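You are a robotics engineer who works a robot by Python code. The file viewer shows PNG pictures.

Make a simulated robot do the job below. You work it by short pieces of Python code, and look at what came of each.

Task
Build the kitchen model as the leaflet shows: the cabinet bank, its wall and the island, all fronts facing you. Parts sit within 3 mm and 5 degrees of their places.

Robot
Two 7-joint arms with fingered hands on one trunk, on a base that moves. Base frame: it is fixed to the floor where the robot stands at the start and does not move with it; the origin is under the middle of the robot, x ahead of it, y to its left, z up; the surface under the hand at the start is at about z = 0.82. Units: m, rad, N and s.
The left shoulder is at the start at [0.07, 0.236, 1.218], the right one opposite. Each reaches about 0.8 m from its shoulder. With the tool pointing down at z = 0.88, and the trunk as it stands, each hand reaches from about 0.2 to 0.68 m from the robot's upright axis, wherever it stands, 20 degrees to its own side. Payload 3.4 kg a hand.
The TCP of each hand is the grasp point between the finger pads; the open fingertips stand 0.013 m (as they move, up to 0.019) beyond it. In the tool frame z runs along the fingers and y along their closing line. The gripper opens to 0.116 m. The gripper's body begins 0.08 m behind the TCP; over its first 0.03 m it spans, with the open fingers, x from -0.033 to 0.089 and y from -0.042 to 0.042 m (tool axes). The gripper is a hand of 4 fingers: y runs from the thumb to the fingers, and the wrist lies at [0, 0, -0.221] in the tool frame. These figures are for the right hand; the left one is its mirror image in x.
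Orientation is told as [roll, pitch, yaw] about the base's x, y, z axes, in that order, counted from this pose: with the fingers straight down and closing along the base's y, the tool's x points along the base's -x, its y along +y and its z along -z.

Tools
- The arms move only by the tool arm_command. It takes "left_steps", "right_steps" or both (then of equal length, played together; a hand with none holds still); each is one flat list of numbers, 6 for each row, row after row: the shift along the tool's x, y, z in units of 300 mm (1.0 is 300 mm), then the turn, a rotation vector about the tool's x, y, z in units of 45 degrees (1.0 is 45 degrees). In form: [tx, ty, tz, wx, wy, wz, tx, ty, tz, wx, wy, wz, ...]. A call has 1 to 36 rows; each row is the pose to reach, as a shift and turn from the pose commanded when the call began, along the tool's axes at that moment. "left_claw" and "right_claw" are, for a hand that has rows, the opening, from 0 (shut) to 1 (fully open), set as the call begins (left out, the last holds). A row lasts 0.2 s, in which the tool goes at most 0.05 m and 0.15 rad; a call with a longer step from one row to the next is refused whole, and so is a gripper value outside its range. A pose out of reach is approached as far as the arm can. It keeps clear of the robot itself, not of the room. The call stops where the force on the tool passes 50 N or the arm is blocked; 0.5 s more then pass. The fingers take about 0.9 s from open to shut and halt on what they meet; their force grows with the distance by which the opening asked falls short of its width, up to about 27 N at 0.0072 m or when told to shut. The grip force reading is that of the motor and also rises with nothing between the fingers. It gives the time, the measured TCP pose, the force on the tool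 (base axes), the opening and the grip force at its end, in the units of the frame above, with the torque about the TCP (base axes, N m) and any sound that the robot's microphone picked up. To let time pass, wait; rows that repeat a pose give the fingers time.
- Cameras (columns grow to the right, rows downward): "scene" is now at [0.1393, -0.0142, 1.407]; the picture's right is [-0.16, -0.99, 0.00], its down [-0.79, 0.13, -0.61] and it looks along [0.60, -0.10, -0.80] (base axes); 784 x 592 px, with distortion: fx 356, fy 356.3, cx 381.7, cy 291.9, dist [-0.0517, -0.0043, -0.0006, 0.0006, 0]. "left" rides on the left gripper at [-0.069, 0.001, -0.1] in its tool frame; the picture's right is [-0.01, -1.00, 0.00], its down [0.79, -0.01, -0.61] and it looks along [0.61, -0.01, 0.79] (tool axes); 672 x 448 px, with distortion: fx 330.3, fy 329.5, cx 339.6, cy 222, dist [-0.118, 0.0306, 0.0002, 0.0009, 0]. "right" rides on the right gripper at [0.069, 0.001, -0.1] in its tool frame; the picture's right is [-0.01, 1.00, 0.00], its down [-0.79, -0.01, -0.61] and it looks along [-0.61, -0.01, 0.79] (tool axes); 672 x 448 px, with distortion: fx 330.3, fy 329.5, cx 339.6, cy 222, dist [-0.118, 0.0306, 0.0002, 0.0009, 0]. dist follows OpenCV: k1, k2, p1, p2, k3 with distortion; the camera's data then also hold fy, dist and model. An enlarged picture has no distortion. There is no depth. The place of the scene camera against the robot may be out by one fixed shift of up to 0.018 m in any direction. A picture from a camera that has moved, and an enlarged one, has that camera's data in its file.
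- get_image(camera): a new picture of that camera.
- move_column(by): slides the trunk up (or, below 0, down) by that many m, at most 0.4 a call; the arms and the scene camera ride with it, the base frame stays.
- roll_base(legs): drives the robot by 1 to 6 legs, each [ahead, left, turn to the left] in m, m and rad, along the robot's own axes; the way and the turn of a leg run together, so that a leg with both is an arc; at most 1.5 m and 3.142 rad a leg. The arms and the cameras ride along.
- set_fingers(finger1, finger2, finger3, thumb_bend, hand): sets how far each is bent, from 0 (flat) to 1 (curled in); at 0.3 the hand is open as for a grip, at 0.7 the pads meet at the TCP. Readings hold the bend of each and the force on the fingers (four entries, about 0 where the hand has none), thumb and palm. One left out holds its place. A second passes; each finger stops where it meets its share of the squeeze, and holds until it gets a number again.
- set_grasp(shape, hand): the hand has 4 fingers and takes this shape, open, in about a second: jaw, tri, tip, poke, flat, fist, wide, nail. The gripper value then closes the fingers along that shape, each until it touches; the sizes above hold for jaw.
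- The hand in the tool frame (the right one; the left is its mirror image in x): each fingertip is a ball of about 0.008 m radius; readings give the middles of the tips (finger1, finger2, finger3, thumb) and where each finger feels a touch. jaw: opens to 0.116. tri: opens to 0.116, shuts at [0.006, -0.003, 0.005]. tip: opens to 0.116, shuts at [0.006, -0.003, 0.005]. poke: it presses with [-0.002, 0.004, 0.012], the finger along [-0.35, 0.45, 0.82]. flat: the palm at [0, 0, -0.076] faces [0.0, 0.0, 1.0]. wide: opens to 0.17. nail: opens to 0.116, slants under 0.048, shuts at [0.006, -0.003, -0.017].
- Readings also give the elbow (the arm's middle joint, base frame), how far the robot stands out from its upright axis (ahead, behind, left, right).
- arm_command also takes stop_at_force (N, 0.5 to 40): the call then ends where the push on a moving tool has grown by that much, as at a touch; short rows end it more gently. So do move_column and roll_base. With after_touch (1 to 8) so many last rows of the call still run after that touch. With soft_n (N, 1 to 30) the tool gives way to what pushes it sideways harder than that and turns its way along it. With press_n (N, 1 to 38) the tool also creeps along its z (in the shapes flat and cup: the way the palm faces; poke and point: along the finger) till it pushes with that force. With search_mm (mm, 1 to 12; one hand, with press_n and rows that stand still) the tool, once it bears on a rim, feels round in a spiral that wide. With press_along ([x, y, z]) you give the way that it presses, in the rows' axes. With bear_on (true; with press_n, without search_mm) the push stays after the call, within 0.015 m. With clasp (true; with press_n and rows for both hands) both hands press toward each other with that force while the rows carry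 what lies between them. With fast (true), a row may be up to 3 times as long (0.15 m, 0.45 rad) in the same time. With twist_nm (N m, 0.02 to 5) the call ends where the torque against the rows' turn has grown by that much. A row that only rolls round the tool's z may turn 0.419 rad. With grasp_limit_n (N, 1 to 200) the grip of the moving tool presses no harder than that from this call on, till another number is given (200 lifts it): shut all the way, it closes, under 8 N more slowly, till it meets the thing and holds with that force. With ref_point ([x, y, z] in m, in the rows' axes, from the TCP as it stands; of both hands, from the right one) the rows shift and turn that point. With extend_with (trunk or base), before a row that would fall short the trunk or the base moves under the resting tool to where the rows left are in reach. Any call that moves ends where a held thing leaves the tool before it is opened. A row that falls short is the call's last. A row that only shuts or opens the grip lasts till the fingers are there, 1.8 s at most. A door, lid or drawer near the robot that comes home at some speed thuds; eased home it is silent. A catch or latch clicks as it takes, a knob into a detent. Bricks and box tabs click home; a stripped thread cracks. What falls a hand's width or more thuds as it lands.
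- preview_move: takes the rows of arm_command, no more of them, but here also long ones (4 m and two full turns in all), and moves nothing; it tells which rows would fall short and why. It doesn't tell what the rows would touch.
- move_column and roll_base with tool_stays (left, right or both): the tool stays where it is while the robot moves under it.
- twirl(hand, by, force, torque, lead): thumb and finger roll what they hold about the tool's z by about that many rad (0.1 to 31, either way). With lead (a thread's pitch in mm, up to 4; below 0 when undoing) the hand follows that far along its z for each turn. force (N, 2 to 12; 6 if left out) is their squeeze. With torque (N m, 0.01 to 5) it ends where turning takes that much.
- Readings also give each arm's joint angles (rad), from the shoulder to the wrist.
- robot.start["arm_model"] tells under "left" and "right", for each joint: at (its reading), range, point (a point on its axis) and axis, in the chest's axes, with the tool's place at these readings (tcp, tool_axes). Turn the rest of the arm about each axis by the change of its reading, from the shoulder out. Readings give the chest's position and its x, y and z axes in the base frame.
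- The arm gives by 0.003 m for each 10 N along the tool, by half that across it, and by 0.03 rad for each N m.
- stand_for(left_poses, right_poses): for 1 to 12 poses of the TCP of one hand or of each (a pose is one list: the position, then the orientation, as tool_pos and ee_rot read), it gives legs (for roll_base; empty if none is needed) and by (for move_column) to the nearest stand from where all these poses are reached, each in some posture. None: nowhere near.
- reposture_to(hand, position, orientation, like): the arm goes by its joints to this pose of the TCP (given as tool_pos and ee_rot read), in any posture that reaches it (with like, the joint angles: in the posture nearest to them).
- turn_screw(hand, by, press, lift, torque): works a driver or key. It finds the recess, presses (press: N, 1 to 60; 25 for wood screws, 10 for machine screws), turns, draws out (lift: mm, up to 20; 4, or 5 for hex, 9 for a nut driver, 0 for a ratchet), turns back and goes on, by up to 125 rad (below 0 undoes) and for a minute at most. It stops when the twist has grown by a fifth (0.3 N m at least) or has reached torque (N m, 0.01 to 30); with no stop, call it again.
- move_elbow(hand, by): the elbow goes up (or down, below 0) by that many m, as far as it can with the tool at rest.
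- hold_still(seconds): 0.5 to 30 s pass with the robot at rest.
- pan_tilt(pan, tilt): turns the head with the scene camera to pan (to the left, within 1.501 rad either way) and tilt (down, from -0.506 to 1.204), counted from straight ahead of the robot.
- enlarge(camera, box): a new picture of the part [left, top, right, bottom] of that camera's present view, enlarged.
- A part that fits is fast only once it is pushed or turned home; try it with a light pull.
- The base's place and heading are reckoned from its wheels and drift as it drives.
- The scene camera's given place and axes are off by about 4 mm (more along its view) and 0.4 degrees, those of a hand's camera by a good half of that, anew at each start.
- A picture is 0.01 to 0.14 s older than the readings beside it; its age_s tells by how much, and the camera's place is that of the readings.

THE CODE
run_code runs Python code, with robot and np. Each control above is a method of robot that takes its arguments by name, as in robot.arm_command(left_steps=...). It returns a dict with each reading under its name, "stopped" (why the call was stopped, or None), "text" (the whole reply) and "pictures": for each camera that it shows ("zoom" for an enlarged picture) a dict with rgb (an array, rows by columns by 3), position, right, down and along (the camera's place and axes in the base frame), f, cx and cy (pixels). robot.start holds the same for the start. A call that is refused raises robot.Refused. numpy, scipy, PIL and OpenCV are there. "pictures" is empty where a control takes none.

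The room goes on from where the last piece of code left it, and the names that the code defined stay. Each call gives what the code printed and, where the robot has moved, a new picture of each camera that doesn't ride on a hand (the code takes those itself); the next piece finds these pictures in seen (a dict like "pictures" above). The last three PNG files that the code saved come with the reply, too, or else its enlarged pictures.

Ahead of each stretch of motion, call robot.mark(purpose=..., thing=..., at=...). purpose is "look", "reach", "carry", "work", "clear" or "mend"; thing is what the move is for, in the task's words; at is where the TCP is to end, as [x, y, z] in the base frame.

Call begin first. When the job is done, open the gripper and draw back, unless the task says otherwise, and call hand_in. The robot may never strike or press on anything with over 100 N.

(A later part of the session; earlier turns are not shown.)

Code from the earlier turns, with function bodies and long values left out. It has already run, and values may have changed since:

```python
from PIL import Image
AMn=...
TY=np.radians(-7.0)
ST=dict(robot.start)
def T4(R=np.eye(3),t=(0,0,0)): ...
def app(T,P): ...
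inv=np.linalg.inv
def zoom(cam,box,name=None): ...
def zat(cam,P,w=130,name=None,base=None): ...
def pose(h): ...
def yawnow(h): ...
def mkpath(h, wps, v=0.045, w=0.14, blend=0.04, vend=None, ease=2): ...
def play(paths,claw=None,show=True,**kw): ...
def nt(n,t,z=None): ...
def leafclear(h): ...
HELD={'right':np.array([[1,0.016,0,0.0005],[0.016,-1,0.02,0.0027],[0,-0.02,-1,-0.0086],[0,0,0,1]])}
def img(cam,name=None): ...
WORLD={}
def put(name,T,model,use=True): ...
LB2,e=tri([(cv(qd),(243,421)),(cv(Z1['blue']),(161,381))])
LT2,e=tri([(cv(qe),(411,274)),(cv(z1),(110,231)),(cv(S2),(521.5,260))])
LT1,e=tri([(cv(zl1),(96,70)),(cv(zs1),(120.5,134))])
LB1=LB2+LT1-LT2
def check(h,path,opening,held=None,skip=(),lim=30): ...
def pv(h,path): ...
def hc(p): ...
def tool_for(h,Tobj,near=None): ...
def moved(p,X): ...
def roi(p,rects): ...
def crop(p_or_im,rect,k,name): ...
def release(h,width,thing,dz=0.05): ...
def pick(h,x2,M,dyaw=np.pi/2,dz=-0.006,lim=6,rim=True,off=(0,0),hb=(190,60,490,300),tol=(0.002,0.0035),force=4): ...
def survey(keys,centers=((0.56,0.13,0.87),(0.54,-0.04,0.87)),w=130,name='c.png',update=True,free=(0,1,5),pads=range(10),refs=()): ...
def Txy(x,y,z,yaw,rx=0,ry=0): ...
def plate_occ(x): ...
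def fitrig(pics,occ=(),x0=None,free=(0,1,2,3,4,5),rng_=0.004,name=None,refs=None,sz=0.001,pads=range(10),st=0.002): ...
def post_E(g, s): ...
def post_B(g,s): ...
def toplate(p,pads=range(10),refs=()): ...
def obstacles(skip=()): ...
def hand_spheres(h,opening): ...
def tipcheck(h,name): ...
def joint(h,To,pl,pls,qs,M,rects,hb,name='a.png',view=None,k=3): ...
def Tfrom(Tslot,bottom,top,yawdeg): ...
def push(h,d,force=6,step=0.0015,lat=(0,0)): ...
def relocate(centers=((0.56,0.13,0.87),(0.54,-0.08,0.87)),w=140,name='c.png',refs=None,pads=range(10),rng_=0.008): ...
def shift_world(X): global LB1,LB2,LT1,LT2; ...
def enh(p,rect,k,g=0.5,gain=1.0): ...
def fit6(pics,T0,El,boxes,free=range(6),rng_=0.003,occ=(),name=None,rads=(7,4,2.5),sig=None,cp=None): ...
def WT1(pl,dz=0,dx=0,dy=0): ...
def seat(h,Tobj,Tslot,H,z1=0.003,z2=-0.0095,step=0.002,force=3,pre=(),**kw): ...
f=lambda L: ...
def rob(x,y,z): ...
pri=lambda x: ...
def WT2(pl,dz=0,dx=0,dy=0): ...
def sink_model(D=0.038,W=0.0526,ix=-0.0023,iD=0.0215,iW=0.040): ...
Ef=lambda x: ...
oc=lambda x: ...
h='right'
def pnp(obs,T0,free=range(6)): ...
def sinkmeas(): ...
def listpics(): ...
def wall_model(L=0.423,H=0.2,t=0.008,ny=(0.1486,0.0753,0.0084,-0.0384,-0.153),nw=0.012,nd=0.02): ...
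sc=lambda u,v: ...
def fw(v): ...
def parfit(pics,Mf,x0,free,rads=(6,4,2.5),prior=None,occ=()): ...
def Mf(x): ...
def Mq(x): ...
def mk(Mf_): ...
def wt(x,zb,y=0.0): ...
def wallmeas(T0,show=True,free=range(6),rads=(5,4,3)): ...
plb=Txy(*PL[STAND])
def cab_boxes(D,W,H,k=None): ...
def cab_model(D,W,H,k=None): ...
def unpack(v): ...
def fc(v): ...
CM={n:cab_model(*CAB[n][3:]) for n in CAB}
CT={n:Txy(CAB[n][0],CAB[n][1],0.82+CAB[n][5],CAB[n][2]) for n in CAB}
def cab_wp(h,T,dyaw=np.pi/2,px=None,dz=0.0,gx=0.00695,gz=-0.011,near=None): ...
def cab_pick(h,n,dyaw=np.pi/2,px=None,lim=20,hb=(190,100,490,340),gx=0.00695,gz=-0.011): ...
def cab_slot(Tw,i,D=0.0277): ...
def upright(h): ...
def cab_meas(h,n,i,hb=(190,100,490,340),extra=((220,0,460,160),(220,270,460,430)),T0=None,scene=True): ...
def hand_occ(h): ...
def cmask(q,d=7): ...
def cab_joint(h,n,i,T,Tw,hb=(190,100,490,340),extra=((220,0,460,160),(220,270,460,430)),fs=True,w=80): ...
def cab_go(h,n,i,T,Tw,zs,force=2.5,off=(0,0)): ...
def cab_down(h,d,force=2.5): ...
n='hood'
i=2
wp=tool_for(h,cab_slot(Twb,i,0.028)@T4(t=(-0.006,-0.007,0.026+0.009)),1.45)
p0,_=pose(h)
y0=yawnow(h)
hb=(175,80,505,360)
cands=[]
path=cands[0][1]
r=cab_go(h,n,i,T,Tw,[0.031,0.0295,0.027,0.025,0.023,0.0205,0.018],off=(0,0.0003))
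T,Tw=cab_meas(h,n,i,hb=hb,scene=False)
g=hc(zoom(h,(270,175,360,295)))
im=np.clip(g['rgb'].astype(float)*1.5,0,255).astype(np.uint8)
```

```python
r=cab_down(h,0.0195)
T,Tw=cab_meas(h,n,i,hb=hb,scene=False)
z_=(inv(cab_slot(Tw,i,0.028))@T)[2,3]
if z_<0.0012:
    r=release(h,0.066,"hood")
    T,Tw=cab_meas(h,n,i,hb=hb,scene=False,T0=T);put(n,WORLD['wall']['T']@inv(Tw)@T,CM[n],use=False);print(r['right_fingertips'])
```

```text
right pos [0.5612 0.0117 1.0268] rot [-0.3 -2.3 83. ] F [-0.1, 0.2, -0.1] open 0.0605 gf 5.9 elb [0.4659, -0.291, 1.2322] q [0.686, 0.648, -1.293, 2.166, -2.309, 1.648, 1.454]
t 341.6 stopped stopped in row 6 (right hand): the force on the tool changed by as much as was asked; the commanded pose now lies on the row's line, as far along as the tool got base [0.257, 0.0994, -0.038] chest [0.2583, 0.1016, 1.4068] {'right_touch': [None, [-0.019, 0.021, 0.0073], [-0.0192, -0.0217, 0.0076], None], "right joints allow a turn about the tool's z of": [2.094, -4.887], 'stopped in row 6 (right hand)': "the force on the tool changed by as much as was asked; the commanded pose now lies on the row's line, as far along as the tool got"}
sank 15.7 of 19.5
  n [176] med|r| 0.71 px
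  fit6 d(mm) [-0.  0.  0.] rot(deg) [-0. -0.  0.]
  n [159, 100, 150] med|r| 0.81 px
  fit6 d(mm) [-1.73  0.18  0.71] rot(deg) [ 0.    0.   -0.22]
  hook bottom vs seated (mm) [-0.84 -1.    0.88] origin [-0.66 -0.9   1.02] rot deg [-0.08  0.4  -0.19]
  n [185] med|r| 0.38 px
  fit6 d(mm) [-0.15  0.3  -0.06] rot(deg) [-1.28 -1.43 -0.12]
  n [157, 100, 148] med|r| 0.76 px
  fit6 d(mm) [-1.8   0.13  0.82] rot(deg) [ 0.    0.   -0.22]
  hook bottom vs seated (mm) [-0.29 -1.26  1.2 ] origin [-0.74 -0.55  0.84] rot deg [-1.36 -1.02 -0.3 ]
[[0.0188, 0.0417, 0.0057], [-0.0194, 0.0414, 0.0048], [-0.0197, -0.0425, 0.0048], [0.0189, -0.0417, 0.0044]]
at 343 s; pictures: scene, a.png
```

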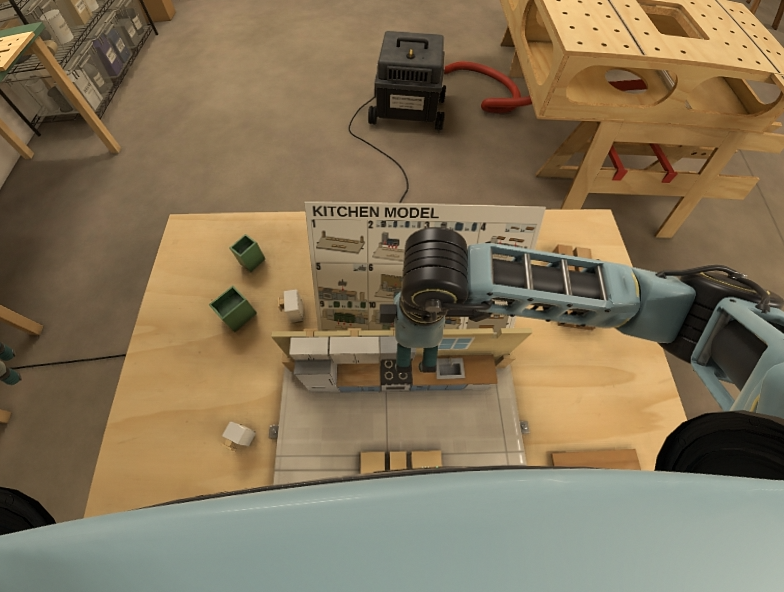

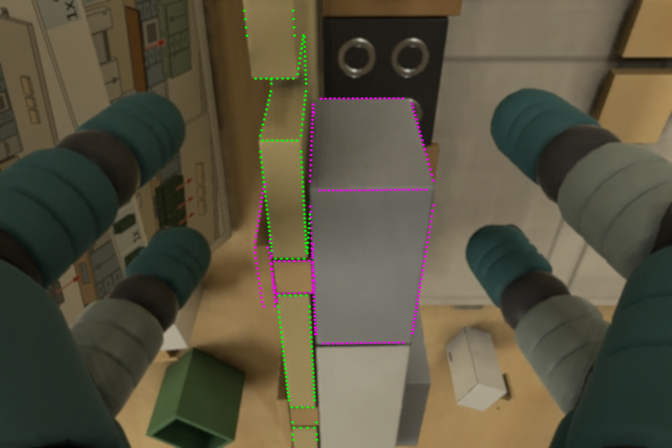

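```python
p0,_=pose('right');y0=yawnow('right')
pathR=mkpath('right',[(p0+[0,0,0.05],y0),(np.array([0.575,-0.17,1.11]),np.radians(105)),(np.array([0.62,-0.40,1.15]),np.radians(140))],blend=[0.025,0.1],v=0.04)
check('right',pathR,0.066,lim=20);okr=pv('right',pathR)
n='w_narrow';wl=cab_wp('left',CT[n],dyaw=-np.pi/2,dz=0.035)
pathL=mkpath('left',[(np.array([0.525,0.52,1.03]),np.radians(42)),(wl[0]+[0.004,0.01,0.05],wl[1]),wl],v=0.027,blend=[0.08,0.04],vend=0.012)
if okr and pv('left',pathL):
    h='left';robot.mark(purpose="reach",thing="narrow wall cabinet",at=[float(v) for v in wl[0]-[0,0,0.035]])
    r=play({'left':pathL,'right':pathR},{'left':0.06})
    G=img(h);g=hc(zat(h,CT[n][:3,3]-[0,0,0.015],250,None,G))
    CT[n]=fit6([g],CT[n],*CM[n],free=(0,1,2,5),rng_=0.008,name='a.png');print(CT[n][:3,3],r['left_fingertips'])
    Sx=img('scene');q=zat('scene',app(plb,np.array([0.02,0.03,0.15])),100,'b.png',Sx)
```

```text
clearances {'hand-wall3': (15.9, 0), 'hand-wall4': (14.4, 0), 'hand-wall5': (18.5, 0), 'hand-hood': (13.6, 0), 'hand-hood1': (13.9, 0), 'hand-hood2': (10.3, 0)}
  13 rows: every row is in reach
  16 rows: every row is in reach
left pos [0.4831 0.3618 0.9123] rot [ 0.1 -0.1 58.8] F [-0.6, 0.0, 0.3] open 0.0597 gf 0.0 elb [0.4215, 0.5819, 1.3353] q [0.93, 1.278, -2.046, 2.208, -2.543, 0.929, 0.826]
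right pos [ 0.6195 -0.4008  1.1515] rot [ -0.2   0.5 139.9] F [0.6, 0.5, 0.3] open 0.0662 gf 0.0 elb [0.3167, -0.4135, 1.421] q [0.756, 1.665, -0.908, 1.831, -1.548, 1.4, -0.721]
t 347.4 stopped None base [0.257, 0.0994, -0.038] chest [0.2577, 0.0973, 1.4073] {"left joints allow a turn about the tool's z of": [4.014, -2.269], "right joints allow a turn about the tool's z of": [3.665, -2.269]}
  n [283] med|r| 0.46 px
  fit6 d(mm) [-1.47  1.54 -0.16] rot(deg) [0.   0.   0.29]
[0.4787 0.3414 0.8821] [[-0.0193, 0.0382, 0.0057], [0.0189, 0.0381, 0.0051], [0.0192, -0.0381, 0.0045], [-0.0196, -0.0382, 0.0048]]
at 347 s; pictures: scene, a.png, b.png
```

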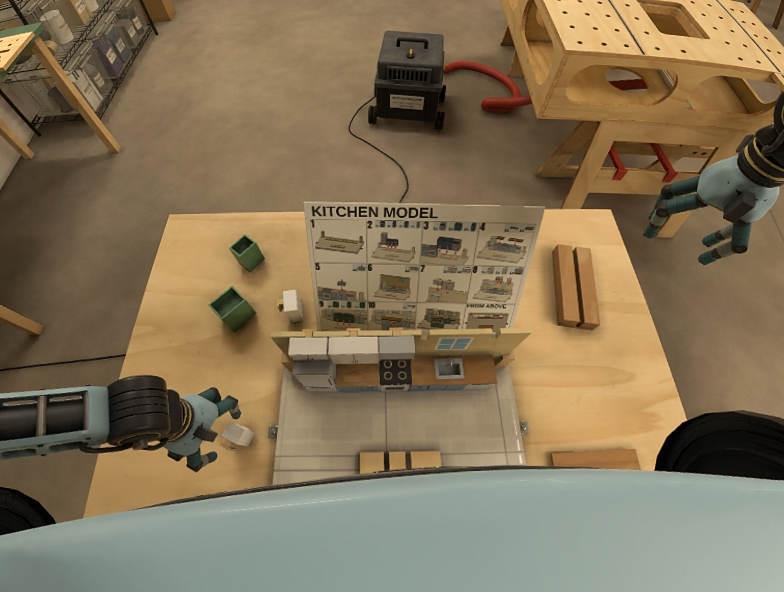

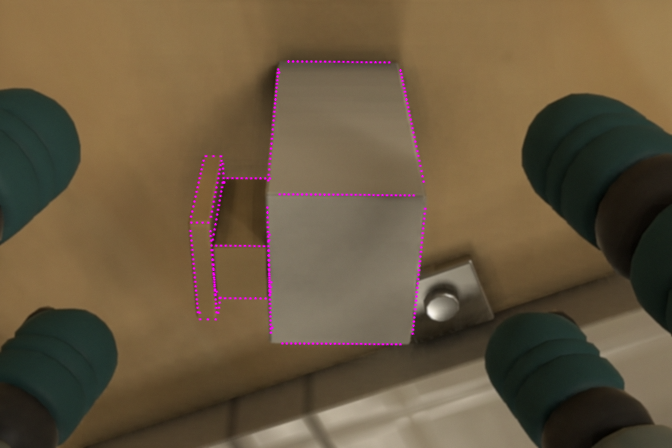

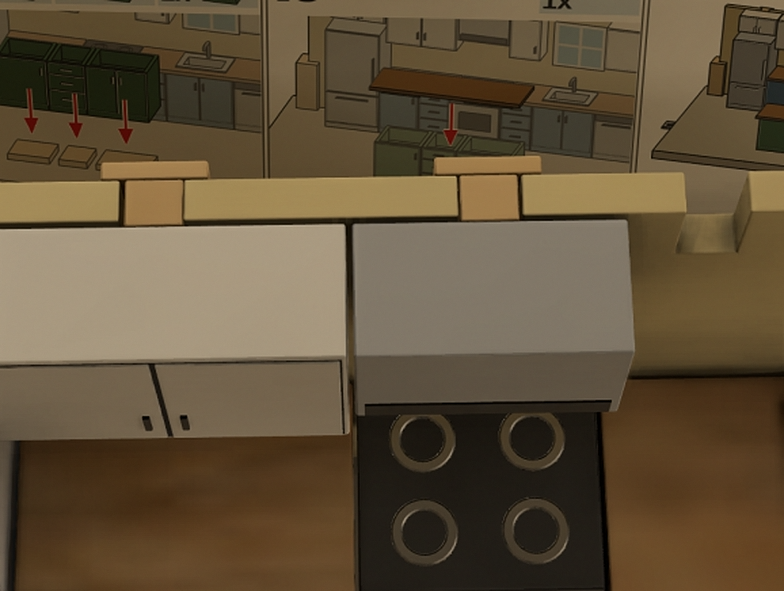

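```python
P,yaw=cab_wp(h,CT[n],-np.pi/2,gz=-0.0095);hb=(175,80,505,360)
if pv(h,mkpath(h,[(P+[0,0,0.018],yaw),(P,yaw)],v=0.015,blend=0.006,ease=0)) and cab_pick(h,n,dyaw=-np.pi/2,lim=25,hb=hb,gz=-0.0095):
    HELD[h]=upright(h)
    i=3;Twb=plb@WORLD['wall']['T']
    wp=tool_for(h,cab_slot(Twb,i,0.028)@T4(t=(-0.007,-0.007,0.026+0.009)),-1.7);print(wp)
    p0,_=pose(h);y0=yawnow(h);cands=[]
    for mid in [[(np.array([0.55,0.33,1.04]),20),(np.array([0.565,0.2,1.12]),-30),(np.array([0.55,0.03,1.12]),-85)],
                [(np.array([0.49,0.22,1.0]),0),(np.array([0.485,0.04,1.06]),-60),(np.array([0.52,-0.035,1.10]),-92)]]:
        wps=[(p0+[0.004,0.0,0.06],y0-0.1)]+[(a,np.radians(b)) for a,b in mid]+[(wp[0]+[-0.005,-0.004,0.045],wp[1],wp[2]),wp]
        path=mkpath(h,wps,v=0.04,blend=[0.03]+[0.06]*len(mid)+[0.02],vend=0.01,ease=3)
        cl=check(h,path,0.06,(HELD[h],CM[n][1]),lim=25);cands.append((pv(h,path),path,cl))
```

```text
3 rows: every row is in reach
left pos [0.4825 0.3626 0.8776] rot [ 0.1 -0.1 58.8] F [-0.3, 0.3, -0.4] open 0.0597 gf 0.0 elb [0.4309, 0.5736, 1.3176] q [0.862, 1.187, -2.042, 2.082, -2.585, 0.864, 0.867]
t 349.3 stopped None base [0.257, 0.0994, -0.038] chest [0.2577, 0.0973, 1.4073] {"left joints allow a turn about the tool's z of": [4.014, -2.269]}
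  n [196] med|r| 0.60 px
  fit6 d(mm) [-0.06 -0.25 -0.27] rot(deg) [ 0.    0.   -0.41]
  grasp point in tool [ 0.0198 -0.0009  0.0052]
left pos [0.4824 0.3622 0.8781] rot [ 0.1  0.  58.8] F [-1.1, -0.3, 1.7] open 0.0613 gf 5.6 elb [0.4309, 0.5736, 1.3176] q [0.864, 1.189, -2.042, 2.084, -2.583, 0.864, 0.866]
t 350.5 stopped None base [0.257, 0.0994, -0.038] chest [0.2576, 0.0972, 1.4074] {'left_mean force': [0.14, 0.0, 0.59], 'left_touch': [None, [0.0191, 0.0206, 0.0078], [0.0193, -0.0212, 0.0075], None], 'right_mean force': [0.02, -0.23, 0.13]}
[0.0, 5.5, 5.7, 0.1, 0.0, 0.0] [[-0.0193, 0.0382, 0.0057], [0.0193, 0.0265, 0.0079], [0.019, -0.027, 0.0078], [-0.0196, -0.0382, 0.0048]]
  n [195] med|r| 0.48 px
  fit6 d(mm) [ 1.43 -0.09  0.52] rot(deg) [ 0.1   1.01 -0.07]
[[-0.0084  1.     -0.002   0.0194]
 [ 0.9998  0.0084  0.0197 -0.0063]
 [ 0.0197 -0.0018 -0.9998 -0.0043]
 [ 0.      0.      0.      1.    ]]
(array([ 0.5495, -0.0396,  1.0587]), np.float64(-1.6851781296697652), array([ 0.0015, -0.002 , -0.    ]))
  clearances {'held-table': (6.0, 0), 'held-w_small': (22.1, 10), 'held-hood': (8.0, 25), 'held-wall4': (7.8, 25), 'held-wall5': (7.8, 25), 'held-wall': (7.8, 25), 'hand-wall5': (20.8, 25), 'hand-wall4': (23.9, 25)}
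  26 rows: every row is in reach
  clearances {'held-table': (6.0, 0), 'hand-fridge': (19.6, 7), 'hand-w_big': (19.9, 14), 'hand-hood': (20.7, 15), 'held-hood': (8.0, 24), 'held-wall4': (7.8, 24), 'held-wall5': (7.8, 24), 'held-wall': (7.8, 24), 'hand-wall5': (20.8, 24), 'hand-wall4': (23.9, 24)}
  25 rows: every row is in reach
at 351 s; pictures: scene, a.png, b.png
```

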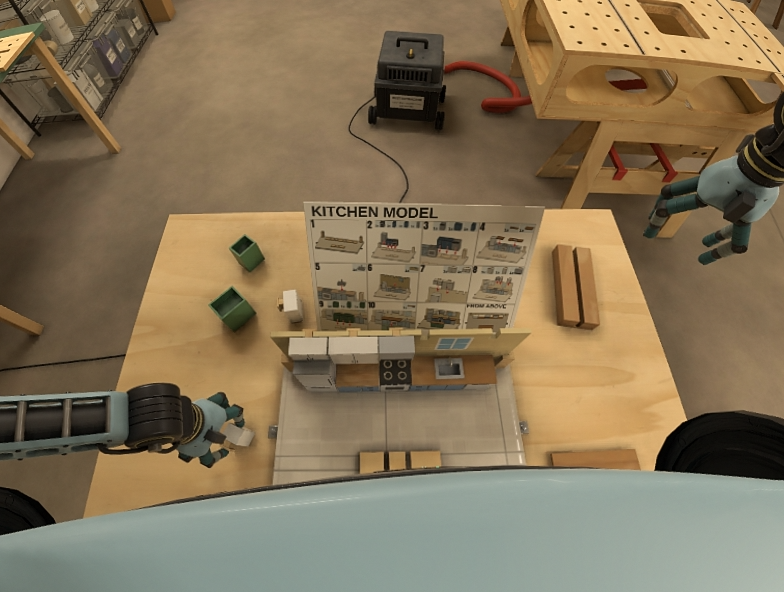

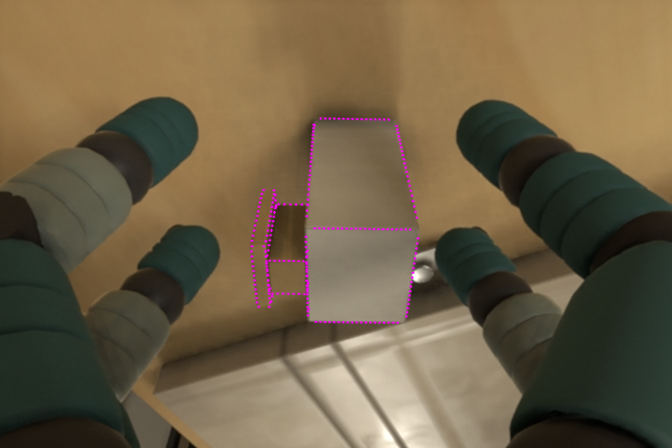

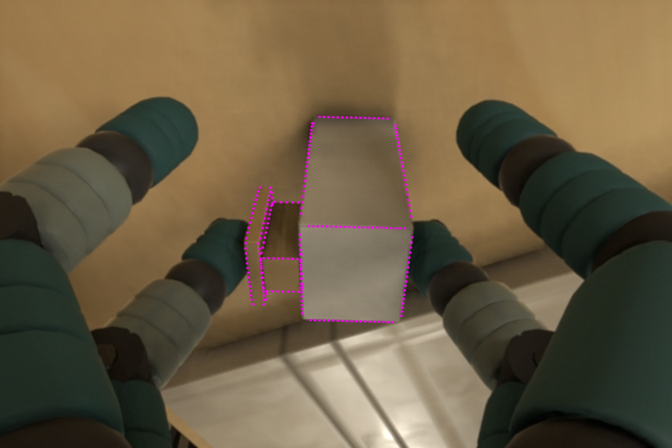

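```python
path=cands[0][1]
robot.mark(purpose="carry",thing="narrow wall cabinet",at=[float(v) for v in wp[0]-[0,0,0.035]])
r=play({h:path});print(r[h+'_finger forces']);T,Tw=cab_meas(h,n,i,hb=hb,scene=False);T,Tw=cab_joint(h,n,i,T,Tw,hb=hb,w=90)
```

```text
left pos [ 0.5463 -0.0397  1.0579] rot [  0.3  -0.1 -96.8] F [0.7, -0.2, -0.3] open 0.0614 gf 5.6 elb [0.5924, 0.2569, 1.3501] q [1.379, -0.138, -1.819, 1.611, -1.784, 1.356, -1.424]
t 356.8 stopped None base [0.257, 0.0994, -0.038] chest [0.2585, 0.0953, 1.4076] {'left_touch': [None, [0.0188, 0.0204, 0.0085], [0.0187, -0.0208, 0.0084], None], "left joints allow a turn about the tool's z of": [1.571, -4.712]}
[0.0, 5.6, 5.7, 0.0, 0.0, 0.0]
  n [189] med|r| 0.44 px
  fit6 d(mm) [ 0.19  0.01 -0.87] rot(deg) [-0.26  1.75  0.26]
  n [128, 169, 82] med|r| 0.23 px
  fit6 d(mm) [-2.1  -0.59 -0.52] rot(deg) [ 0.    0.   -0.18]
  hook bottom vs seated (mm) [-8.5  -7.09 33.25] origin [-7.81 -6.95 33.75] rot deg [-0.47  1.51  0.22]
  n [66, 112, 223] med|r| 0.66 px
  fit6 d(mm) [-2.04  0.67  0.  ] rot(deg) [0. 0. 0.]
  n [320, 198, 118, 261, 202, 191] med [0.4, 0.22, 0.63, 0.37, 0.33, 0.3]
  joint [-0.1 -0.6  0.6  3.6 -1.9  4.  -5.1  0.2  0.3 -0.3 -1.4 -0.2 -0.4]
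  hook bottom vs seated (mm) [-8.52 -7.87 34.12] origin [-7.89 -7.92 34.57] rot deg [-0.27  1.4   0.53]
at 357 s; pictures: scene, a.png, b.png
```

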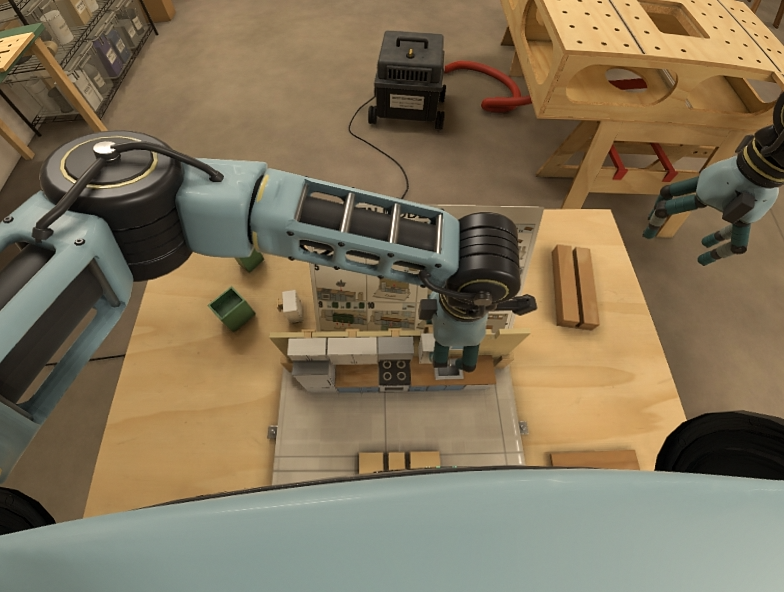

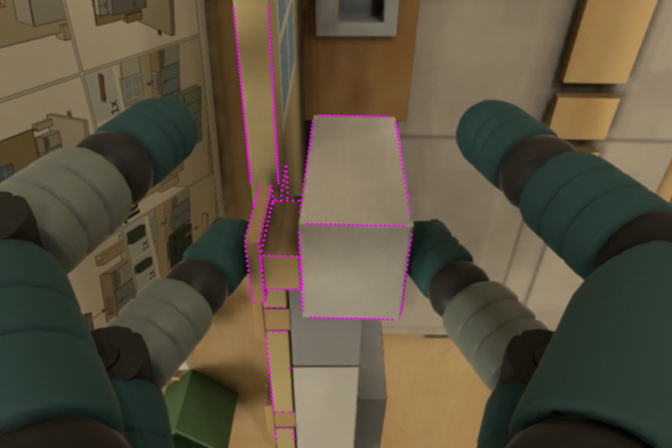

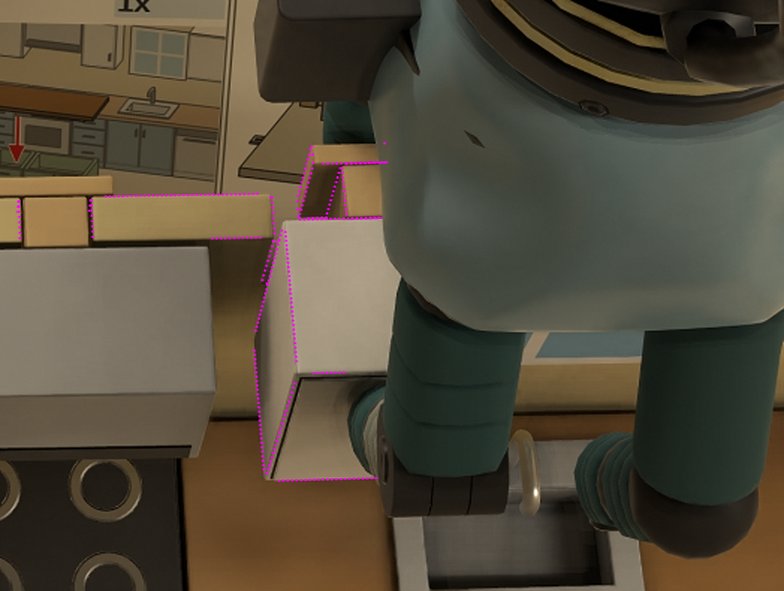

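```python
r=cab_go(h,n,i,T,Tw,[0.031,0.0295,0.027,0.025,0.023,0.0205,0.018],off=(-0.0001,0.0))
T,Tw=cab_meas(h,n,i,hb=hb,scene=False)
g=hc(zoom(h,(270,175,360,295)))
im=np.clip(g['rgb'].astype(float)*1.5,0,255).astype(np.uint8);Image.fromarray(im).save('c.png')
```

```text
left pos [ 0.5551 -0.0325  1.0429] rot [  1.6   0.3 -97.2] F [-0.1, -0.1, -0.5] open 0.0614 gf 5.8 elb [0.5911, 0.2596, 1.3449] q [1.367, -0.124, -1.857, 1.602, -1.817, 1.328, -1.438]
t 358.9 stopped None base [0.257, 0.0994, -0.038] chest [0.2585, 0.0953, 1.4076] {'left_touch': [None, [0.0194, 0.021, 0.0082], [0.0195, -0.0205, 0.0079], None], "left joints allow a turn about the tool's z of": [1.571, -4.887]}
sank 15.0 of 16.5 [0.1, 5.6, 5.7, 0.0, 0.0, 0.0]
  n [177] med|r| 0.50 px
  fit6 d(mm) [0.04 0.   0.21] rot(deg) [-0.64  0.13 -0.48]
  n [144, 176, 94] med|r| 0.29 px
  fit6 d(mm) [-2.04 -2.13  0.13] rot(deg) [ 0.    0.   -0.09]
  hook bottom vs seated (mm) [-0.22  1.87 18.74] origin [-0.09  2.27 18.83] rot deg [-0.5   0.28 -0.52]
at 359 s; pictures: scene, a.png, c.png
```

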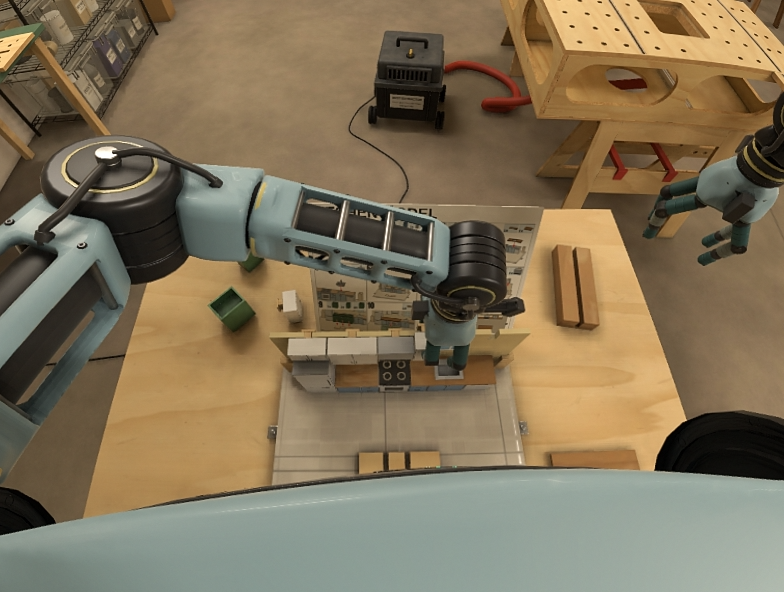

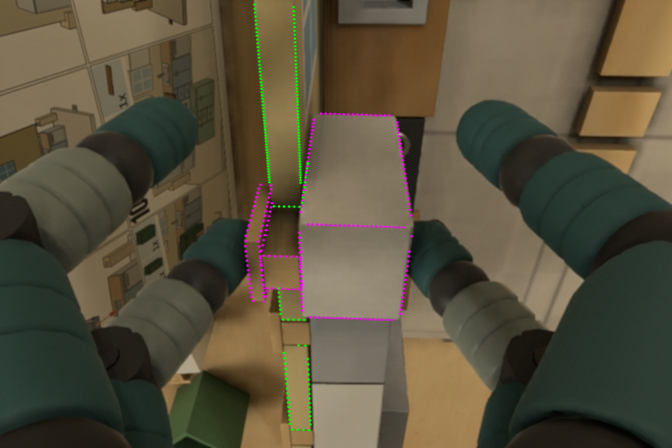

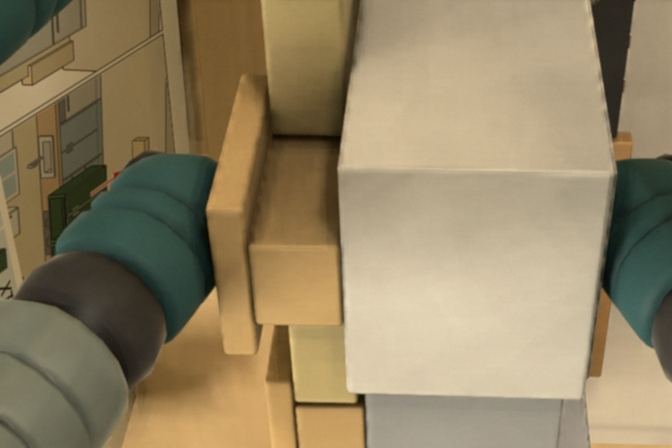

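```python
r=cab_down(h,0.0198)
T,Tw=cab_meas(h,n,i,hb=hb,scene=False)
z_=(inv(cab_slot(Tw,i,0.028))@T)[2,3]
if z_<0.0012:
    r=release(h,0.066,"narrow wall cabinet")
    T,Tw=cab_meas(h,n,i,hb=hb,scene=False,T0=T);put(n,cab_slot(WORLD['wall']['T'],i,0.028),CM[n],use=False);print(r['left_fingertips'])
g=hc(zoom(h,(270,175,360,295)))
im=np.clip(g['rgb'].astype(float)*1.5,0,255).astype(np.uint8);Image.fromarray(im).save('c.png')
print(LT1,LT2,LB1,LB2)
```

```text
left pos [ 0.5561 -0.0329  1.0244] rot [  1.5   0.3 -97.2] F [-0.6, 0.8, -1.1] open 0.0614 gf 5.7 elb [0.5894, 0.2578, 1.3363] q [1.337, -0.138, -1.89, 1.564, -1.84, 1.299, -1.445]
t 361.1 stopped stopped in row 6 (left hand): the force on the tool changed by as much as was asked; the commanded pose now lies on the row's line, as far along as the tool got base [0.257, 0.0994, -0.038] chest [0.2586, 0.0954, 1.4076] {'left_touch': [None, [0.0194, 0.0207, 0.0085], [0.0189, -0.0206, 0.0077], None], "left joints allow a turn about the tool's z of": [1.571, -4.887], 'stopped in row 6 (left hand)': "the force on the tool changed by as much as was asked; the commanded pose now lies on the row's line, as far along as the tool got"}
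sank 18.5 of 19.8
  n [163] med|r| 0.57 px
  fit6 d(mm) [-0. -0.  0.] rot(deg) [0. 0. 0.]
  n [180, 171, 118] med|r| 0.27 px
  fit6 d(mm) [-0.93 -1.59  0.26] rot(deg) [ 0.    0.   -0.09]
  hook bottom vs seated (mm) [-0.35  1.05  0.1 ] origin [-0.17  1.42  0.23] rot deg [-0.44  0.39 -0.52]
  n [167] med|r| 0.32 px
  fit6 d(mm) [-0.77 -1.05  0.52] rot(deg) [ 1.21 -1.49  0.25]
  n [179, 173, 117] med|r| 0.30 px
  fit6 d(mm) [-1.34 -1.51  0.44] rot(deg) [ 0.    0.   -0.12]
  hook bottom vs seated (mm) [-0.04  0.55  0.95] origin [-0.53  0.29  0.58] rot deg [ 0.77 -1.1  -0.25]
[[-0.0199, 0.0416, 0.0053], [0.0188, 0.0424, 0.0046], [0.0192, -0.0418, 0.0052], [-0.0195, -0.0415, 0.0038]]
[0.8128 0.1579 1.0874] [ 0.7455 -0.2581  1.0861] [0.663  0.1837 0.8298] [ 0.5957 -0.2322  0.8285]
at 363 s; pictures: scene, a.png, c.png
```

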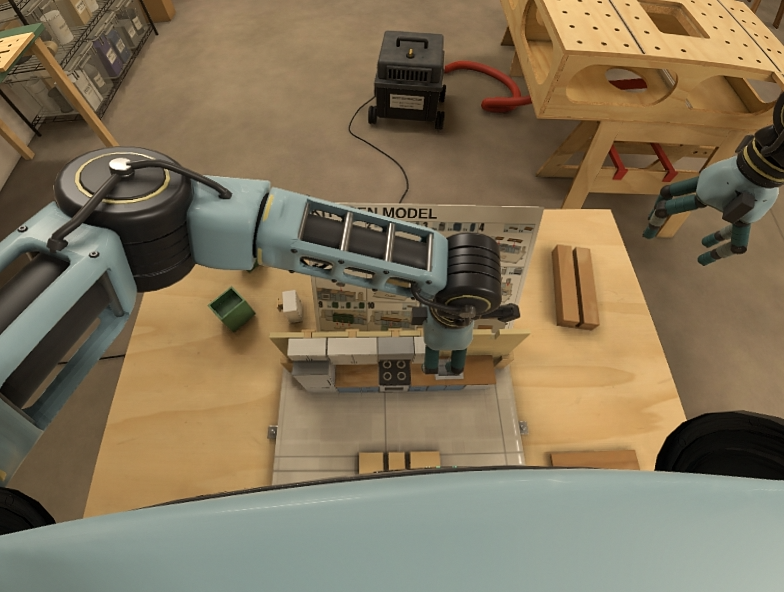

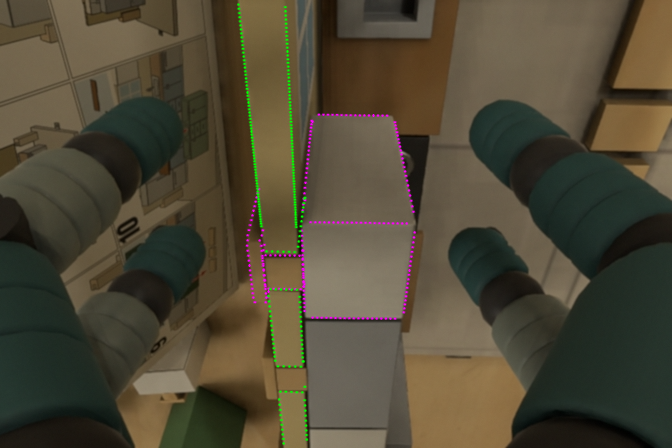

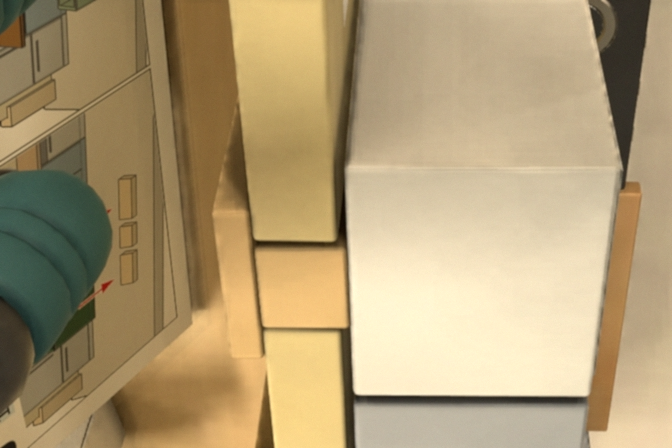

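```python
n='w_single';wp=cab_wp(h,CT[n],dyaw=0,dz=0.035,gx=0.001,gz=-0.0095,near=1.5);print(wp)
p0,_=pose(h);y0=yawnow(h)
wps=[(p0+[0,0,0.05],y0),(np.array([0.60,0.17,1.08]),np.radians(-10)),(np.array([0.70,0.28,1.05]),np.radians(70)),(wp[0]+[0,0.004,0.05],wp[1]),wp]
path=mkpath(h,wps,blend=[0.025,0.1,0.06,0.03],vend=0.015)
full=path+[(wp[0]-[0,0,0.035],path[-1][1])]
cl=check(h,full,0.068,lim=50);ok=pv(h,full)
```

```text
(array([0.732 , 0.2509, 0.9129]), np.float64(1.5981308869932966))
  clearances {'hand-wall': (26.8, 0), 'hand-wall4': (16.8, 0), 'hand-wall5': (15.7, 0), 'hand-hood': (20.6, 0), 'hand-hood1': (36.8, 7), 'hand-hood2': (32.6, 0), 'hand-w_narrow': (14.8, 0), 'hand-w_narrow1': (15.0, 0), 'hand-w_narrow2': (11.4, 0), 'hand-wall3': (35.8, 9), 'hand-w_big': (33.6, 12), 'hand-w_big2': (35.5, 10), 'hand-w_big1': (36.4, 10), 'hand-wall2': (31.9, 13), 'hand-w_small': (35.6, 12), 'hand-w_small2': (33.9, 14), 'hand-w_small1': (36.4, 14), 'hand-wall1': (28.5, 15), 'hand-leaf': (27.0, 29), 'hand-w_single': (9.8, 29), 'hand-table': (45.9, 29)}
  30 rows: every row is in reach
at 363 s; pictures: scene
```

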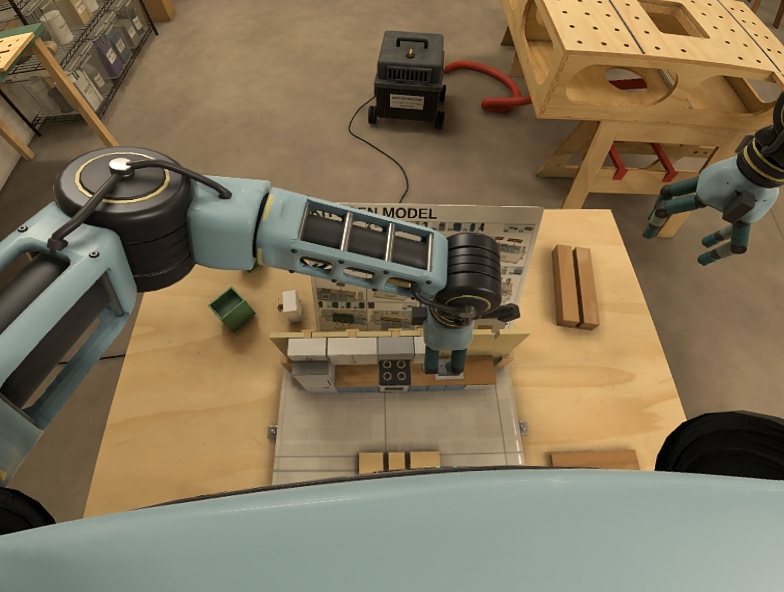

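```python
robot.mark(purpose="reach",thing="single wall cabinet",at=[float(v) for v in wp[0]-[0,0,0.035]])
r=play({h:path},{h:0.07});print(leafclear(h))
G=img(h,'c.png');g=hc(zat(h,CT[n][:3,3]-[0,0,0.015],250,None,G))
CT[n]=fit6([g],CT[n],*CM[n],free=(0,1,2,5),rng_=0.008,name='a.png');print(CT[n][:3,3],r['left_fingertips'])
Sx=img('scene');q=zat('scene',np.array([0.73,0.22,0.97]),160,'b.png',Sx)
```

```text
left pos [0.7333 0.2509 0.9115] rot [ 0.2  0.2 91.2] F [0.1, -0.7, -0.1] open 0.0691 gf 0.2 elb [0.5534, 0.4495, 1.2857] q [1.065, 0.578, -1.712, 1.353, -1.93, 1.084, 0.955]
t 369.2 stopped None base [0.257, 0.0994, -0.038] chest [0.2582, 0.0981, 1.4058] {"left joints allow a turn about the tool's z of": [4.014, -2.094]}
0.134
  n [328] med|r| 0.68 px
  fit6 d(mm) [-1.71 -0.32 -0.7 ] rot(deg) [0.   0.   0.03]
[0.7329 0.2292 0.8817] [[-0.0197, 0.0428, 0.0054], [0.0184, 0.0429, 0.0048], [0.0187, -0.0427, 0.0054], [-0.0194, -0.043, 0.0036]]
at 369 s; pictures: scene, c.png, a.png, b.png
```

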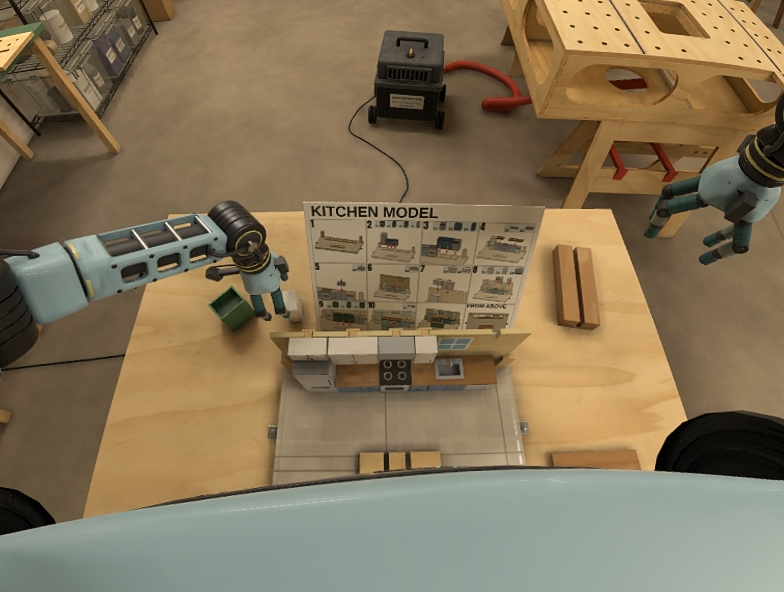

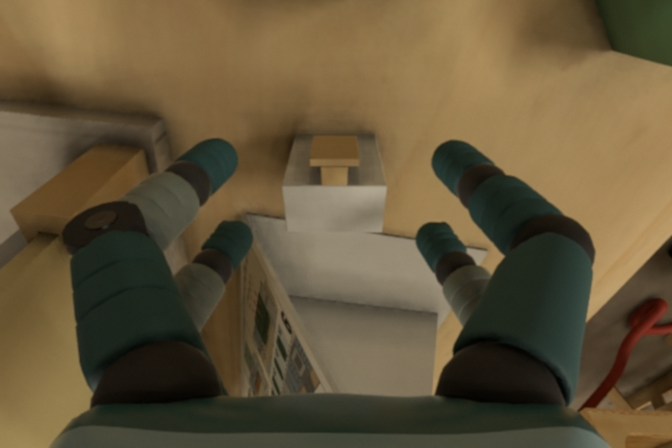

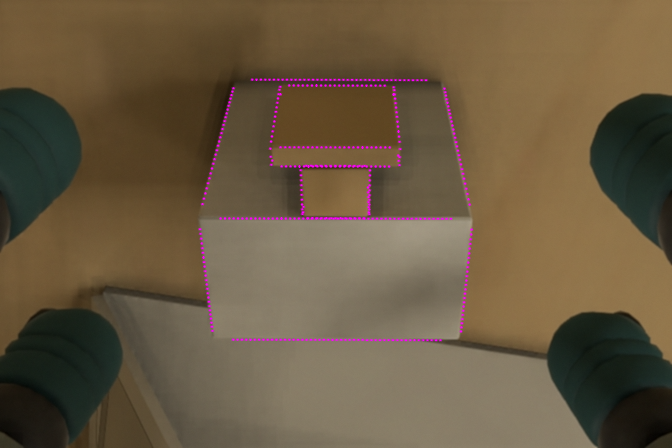

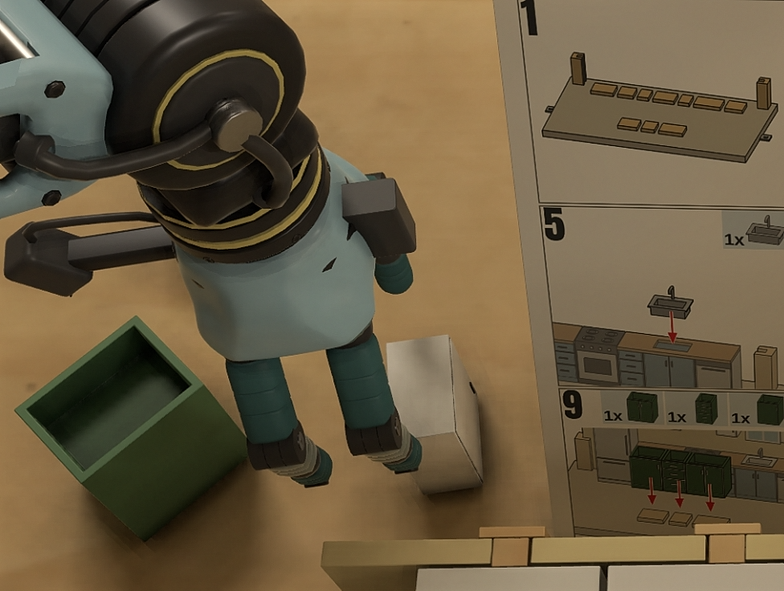

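```python
P,yaw=cab_wp(h,CT[n],0,gx=0.001,gz=-0.0095);hb=(175,80,505,360)
if pv(h,mkpath(h,[(P+[0,0,0.018],yaw),(P,yaw)],v=0.015,blend=0.006,ease=0)) and cab_pick(h,n,dyaw=0,lim=27,hb=hb,gx=0.001,gz=-0.0095):
    HELD[h]=upright(h)
    i=4;Twb=plb@WORLD['wall']['T']
    wp=tool_for(h,cab_slot(Twb,i,0.028)@T4(t=(-0.008,0,0.026+0.009)),0);print(wp)
    p0,_=pose(h);y0=yawnow(h)
    wps=[(p0+[0.0,0.004,0.07],y0),(np.array([0.70,0.26,1.12]),np.radians(75)),(np.array([0.60,0.06,1.125]),np.radians(25)),(wp[0]+[-0.006,0.0,0.06],wp[1],wp[2]),wp]
    path=mkpath(h,wps,v=0.04,blend=[0.03,0.05,0.08,0.025],vend=0.01,ease=3)
    cl=check(h,path,0.07,(HELD[h],CM[n][1]),lim=30);ok=pv(h,path)
```

```text
3 rows: every row is in reach
left pos [0.7308 0.2477 0.8775] rot [-0.3 -0.3 91.6] F [-0.3, -0.3, 0.8] open 0.0691 gf 0.0 elb [0.553, 0.4304, 1.2656] q [1.005, 0.508, -1.724, 1.229, -1.955, 1.021, 0.941]
t 371.4 stopped None base [0.257, 0.0994, -0.038] chest [0.2582, 0.0979, 1.4058] {"left joints allow a turn about the tool's z of": [3.84, -2.094]}
  n [237] med|r| 0.54 px
  fit6 d(mm) [-2.02  1.51 -0.04] rot(deg) [ 0.   0.  -0.1]
  grasp point in tool [ 0.0196 -0.0001  0.0052]
left pos [0.7313 0.2485 0.8788] rot [-0.3 -0.3 91.6] F [-0.5, -0.2, 3.7] open 0.0708 gf 5.4 elb [0.5502, 0.4309, 1.2696] q [1.007, 0.51, -1.723, 1.232, -1.955, 1.023, 0.941]
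t 372.5 stopped None base [0.257, 0.0994, -0.038] chest [0.2577, 0.0979, 1.4059] {'left_mean force': [-0.06, -0.1, 0.81], 'left_touch': [None, [0.0182, 0.0241, 0.008], [0.0185, -0.0251, 0.0086], None], 'right_mean force': [0.17, -0.11, -0.03]}
[0.0, 5.4, 5.6, 0.0, 0.0, 0.1] [[-0.0197, 0.0428, 0.0054], [0.0191, 0.0299, 0.0084], [0.0189, -0.0317, 0.0084], [-0.0194, -0.043, 0.0036]]
  n [220] med|r| 0.35 px
  fit6 d(mm) [ 0.65 -0.24 -0.56] rot(deg) [ 0.62 -0.03 -0.15]
[[-1.     -0.0048 -0.0045  0.0207]
 [-0.0047  0.9998 -0.0168  0.0002]
 [ 0.0046 -0.0168 -0.9998 -0.0024]
 [ 0.      0.      0.      1.    ]]
(array([ 0.5519, -0.1289,  1.0605]), np.float64(-0.11802685709768873), array([ 0.0015, -0.002 ,  0.    ]))
  clearances {'hand-leaf': (26.0, 0), 'held-table': (4.3, 0), 'held-wall5': (8.6, 23), 'held-wall6': (8.6, 23), 'held-wall': (8.8, 23), 'hand-wall5': (20.3, 23), 'hand-wall6': (20.5, 23)}
  24 rows: left hand would fall short: row 20, 21, 22, 23, 24 (row 20: joint 2 at its end (1 is at the shoulder); short by 0.016 m and 0.035 rad; no clear posture reaches the last pose from here; it does with the base -0.071 m ahead and -0.071 to the left; it does with the tool turned by [-0.262, 0.035, 0.0] rad about the base axes; with extend_with the robot looks for a place from which the rows are in reach)
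at 372 s; pictures: scene, a.png, b.png
```

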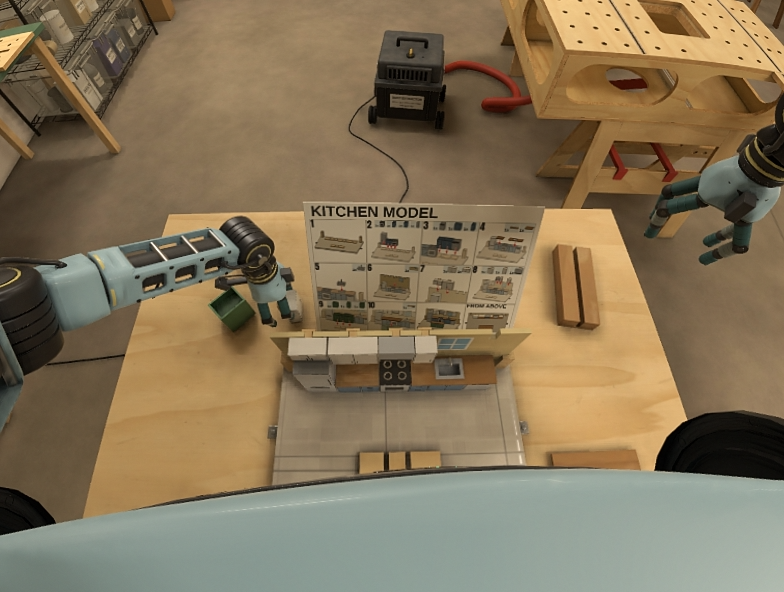

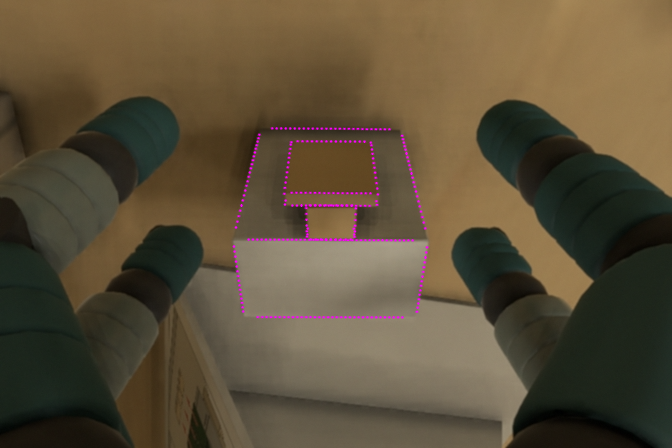

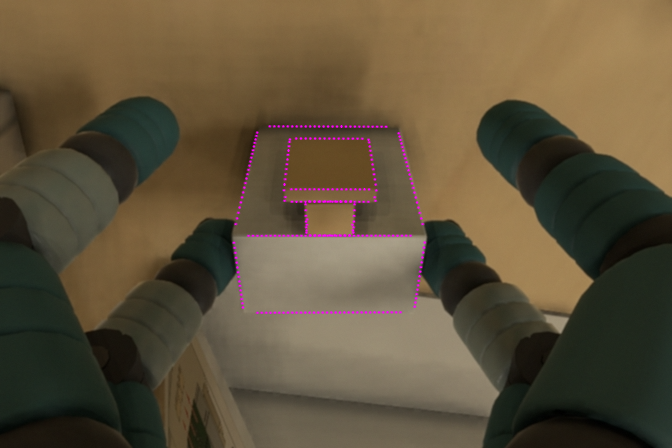

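```python
xy9=nt(0.284,0.03);hd9=TY+np.radians(4)
bx,by,bh=ST['robot x, y, heading']
X89=Txy(bx,by,0,bh)@inv(Txy(xy9[0],xy9[1],0,hd9))
def xw(X,wp):
    a=np.arctan2(X[1,0],X[0,0]);return (app(X,wp[0]),wp[1]+a)
wpre=xw(X89,(wp[0]+[-0.006,0,0.062],wp[1]));print(wpre)
wps=[(p0+[0.0,0.004,0.07],y0),(np.array([0.70,0.26,1.125]),np.radians(75)),(np.array([0.58,0.10,1.125]),np.radians(25)),wpre]
path=mkpath(h,wps,v=0.04,blend=[0.03,0.05,0.08],ease=3)
cl=check(h,path,0.07,(HELD[h],CM[n][1]),lim=30)
low=[(app(X89,wp[0]+[0.008,0,-z]),path[-1][1]) for z in(0,0.035)]
ok=pv(h,path+low)
print(AMn['left']['rng'])
```

```text
(array([ 0.5191, -0.0209,  1.1225]), np.float64(-0.10366697953785883))
  clearances {'hand-leaf': (26.0, 0), 'held-table': (4.3, 0)}
  20 rows: every row is in reach
[[-1.1519  2.9671]
 [-0.4014  2.5656]
 [-2.5656  2.5656]
 [ 0.0349  2.5133]
 [-2.8623  2.8623]
 [-2.0071  2.0071]
 [-3.002   3.002 ]]
at 372 s; pictures: scene
```

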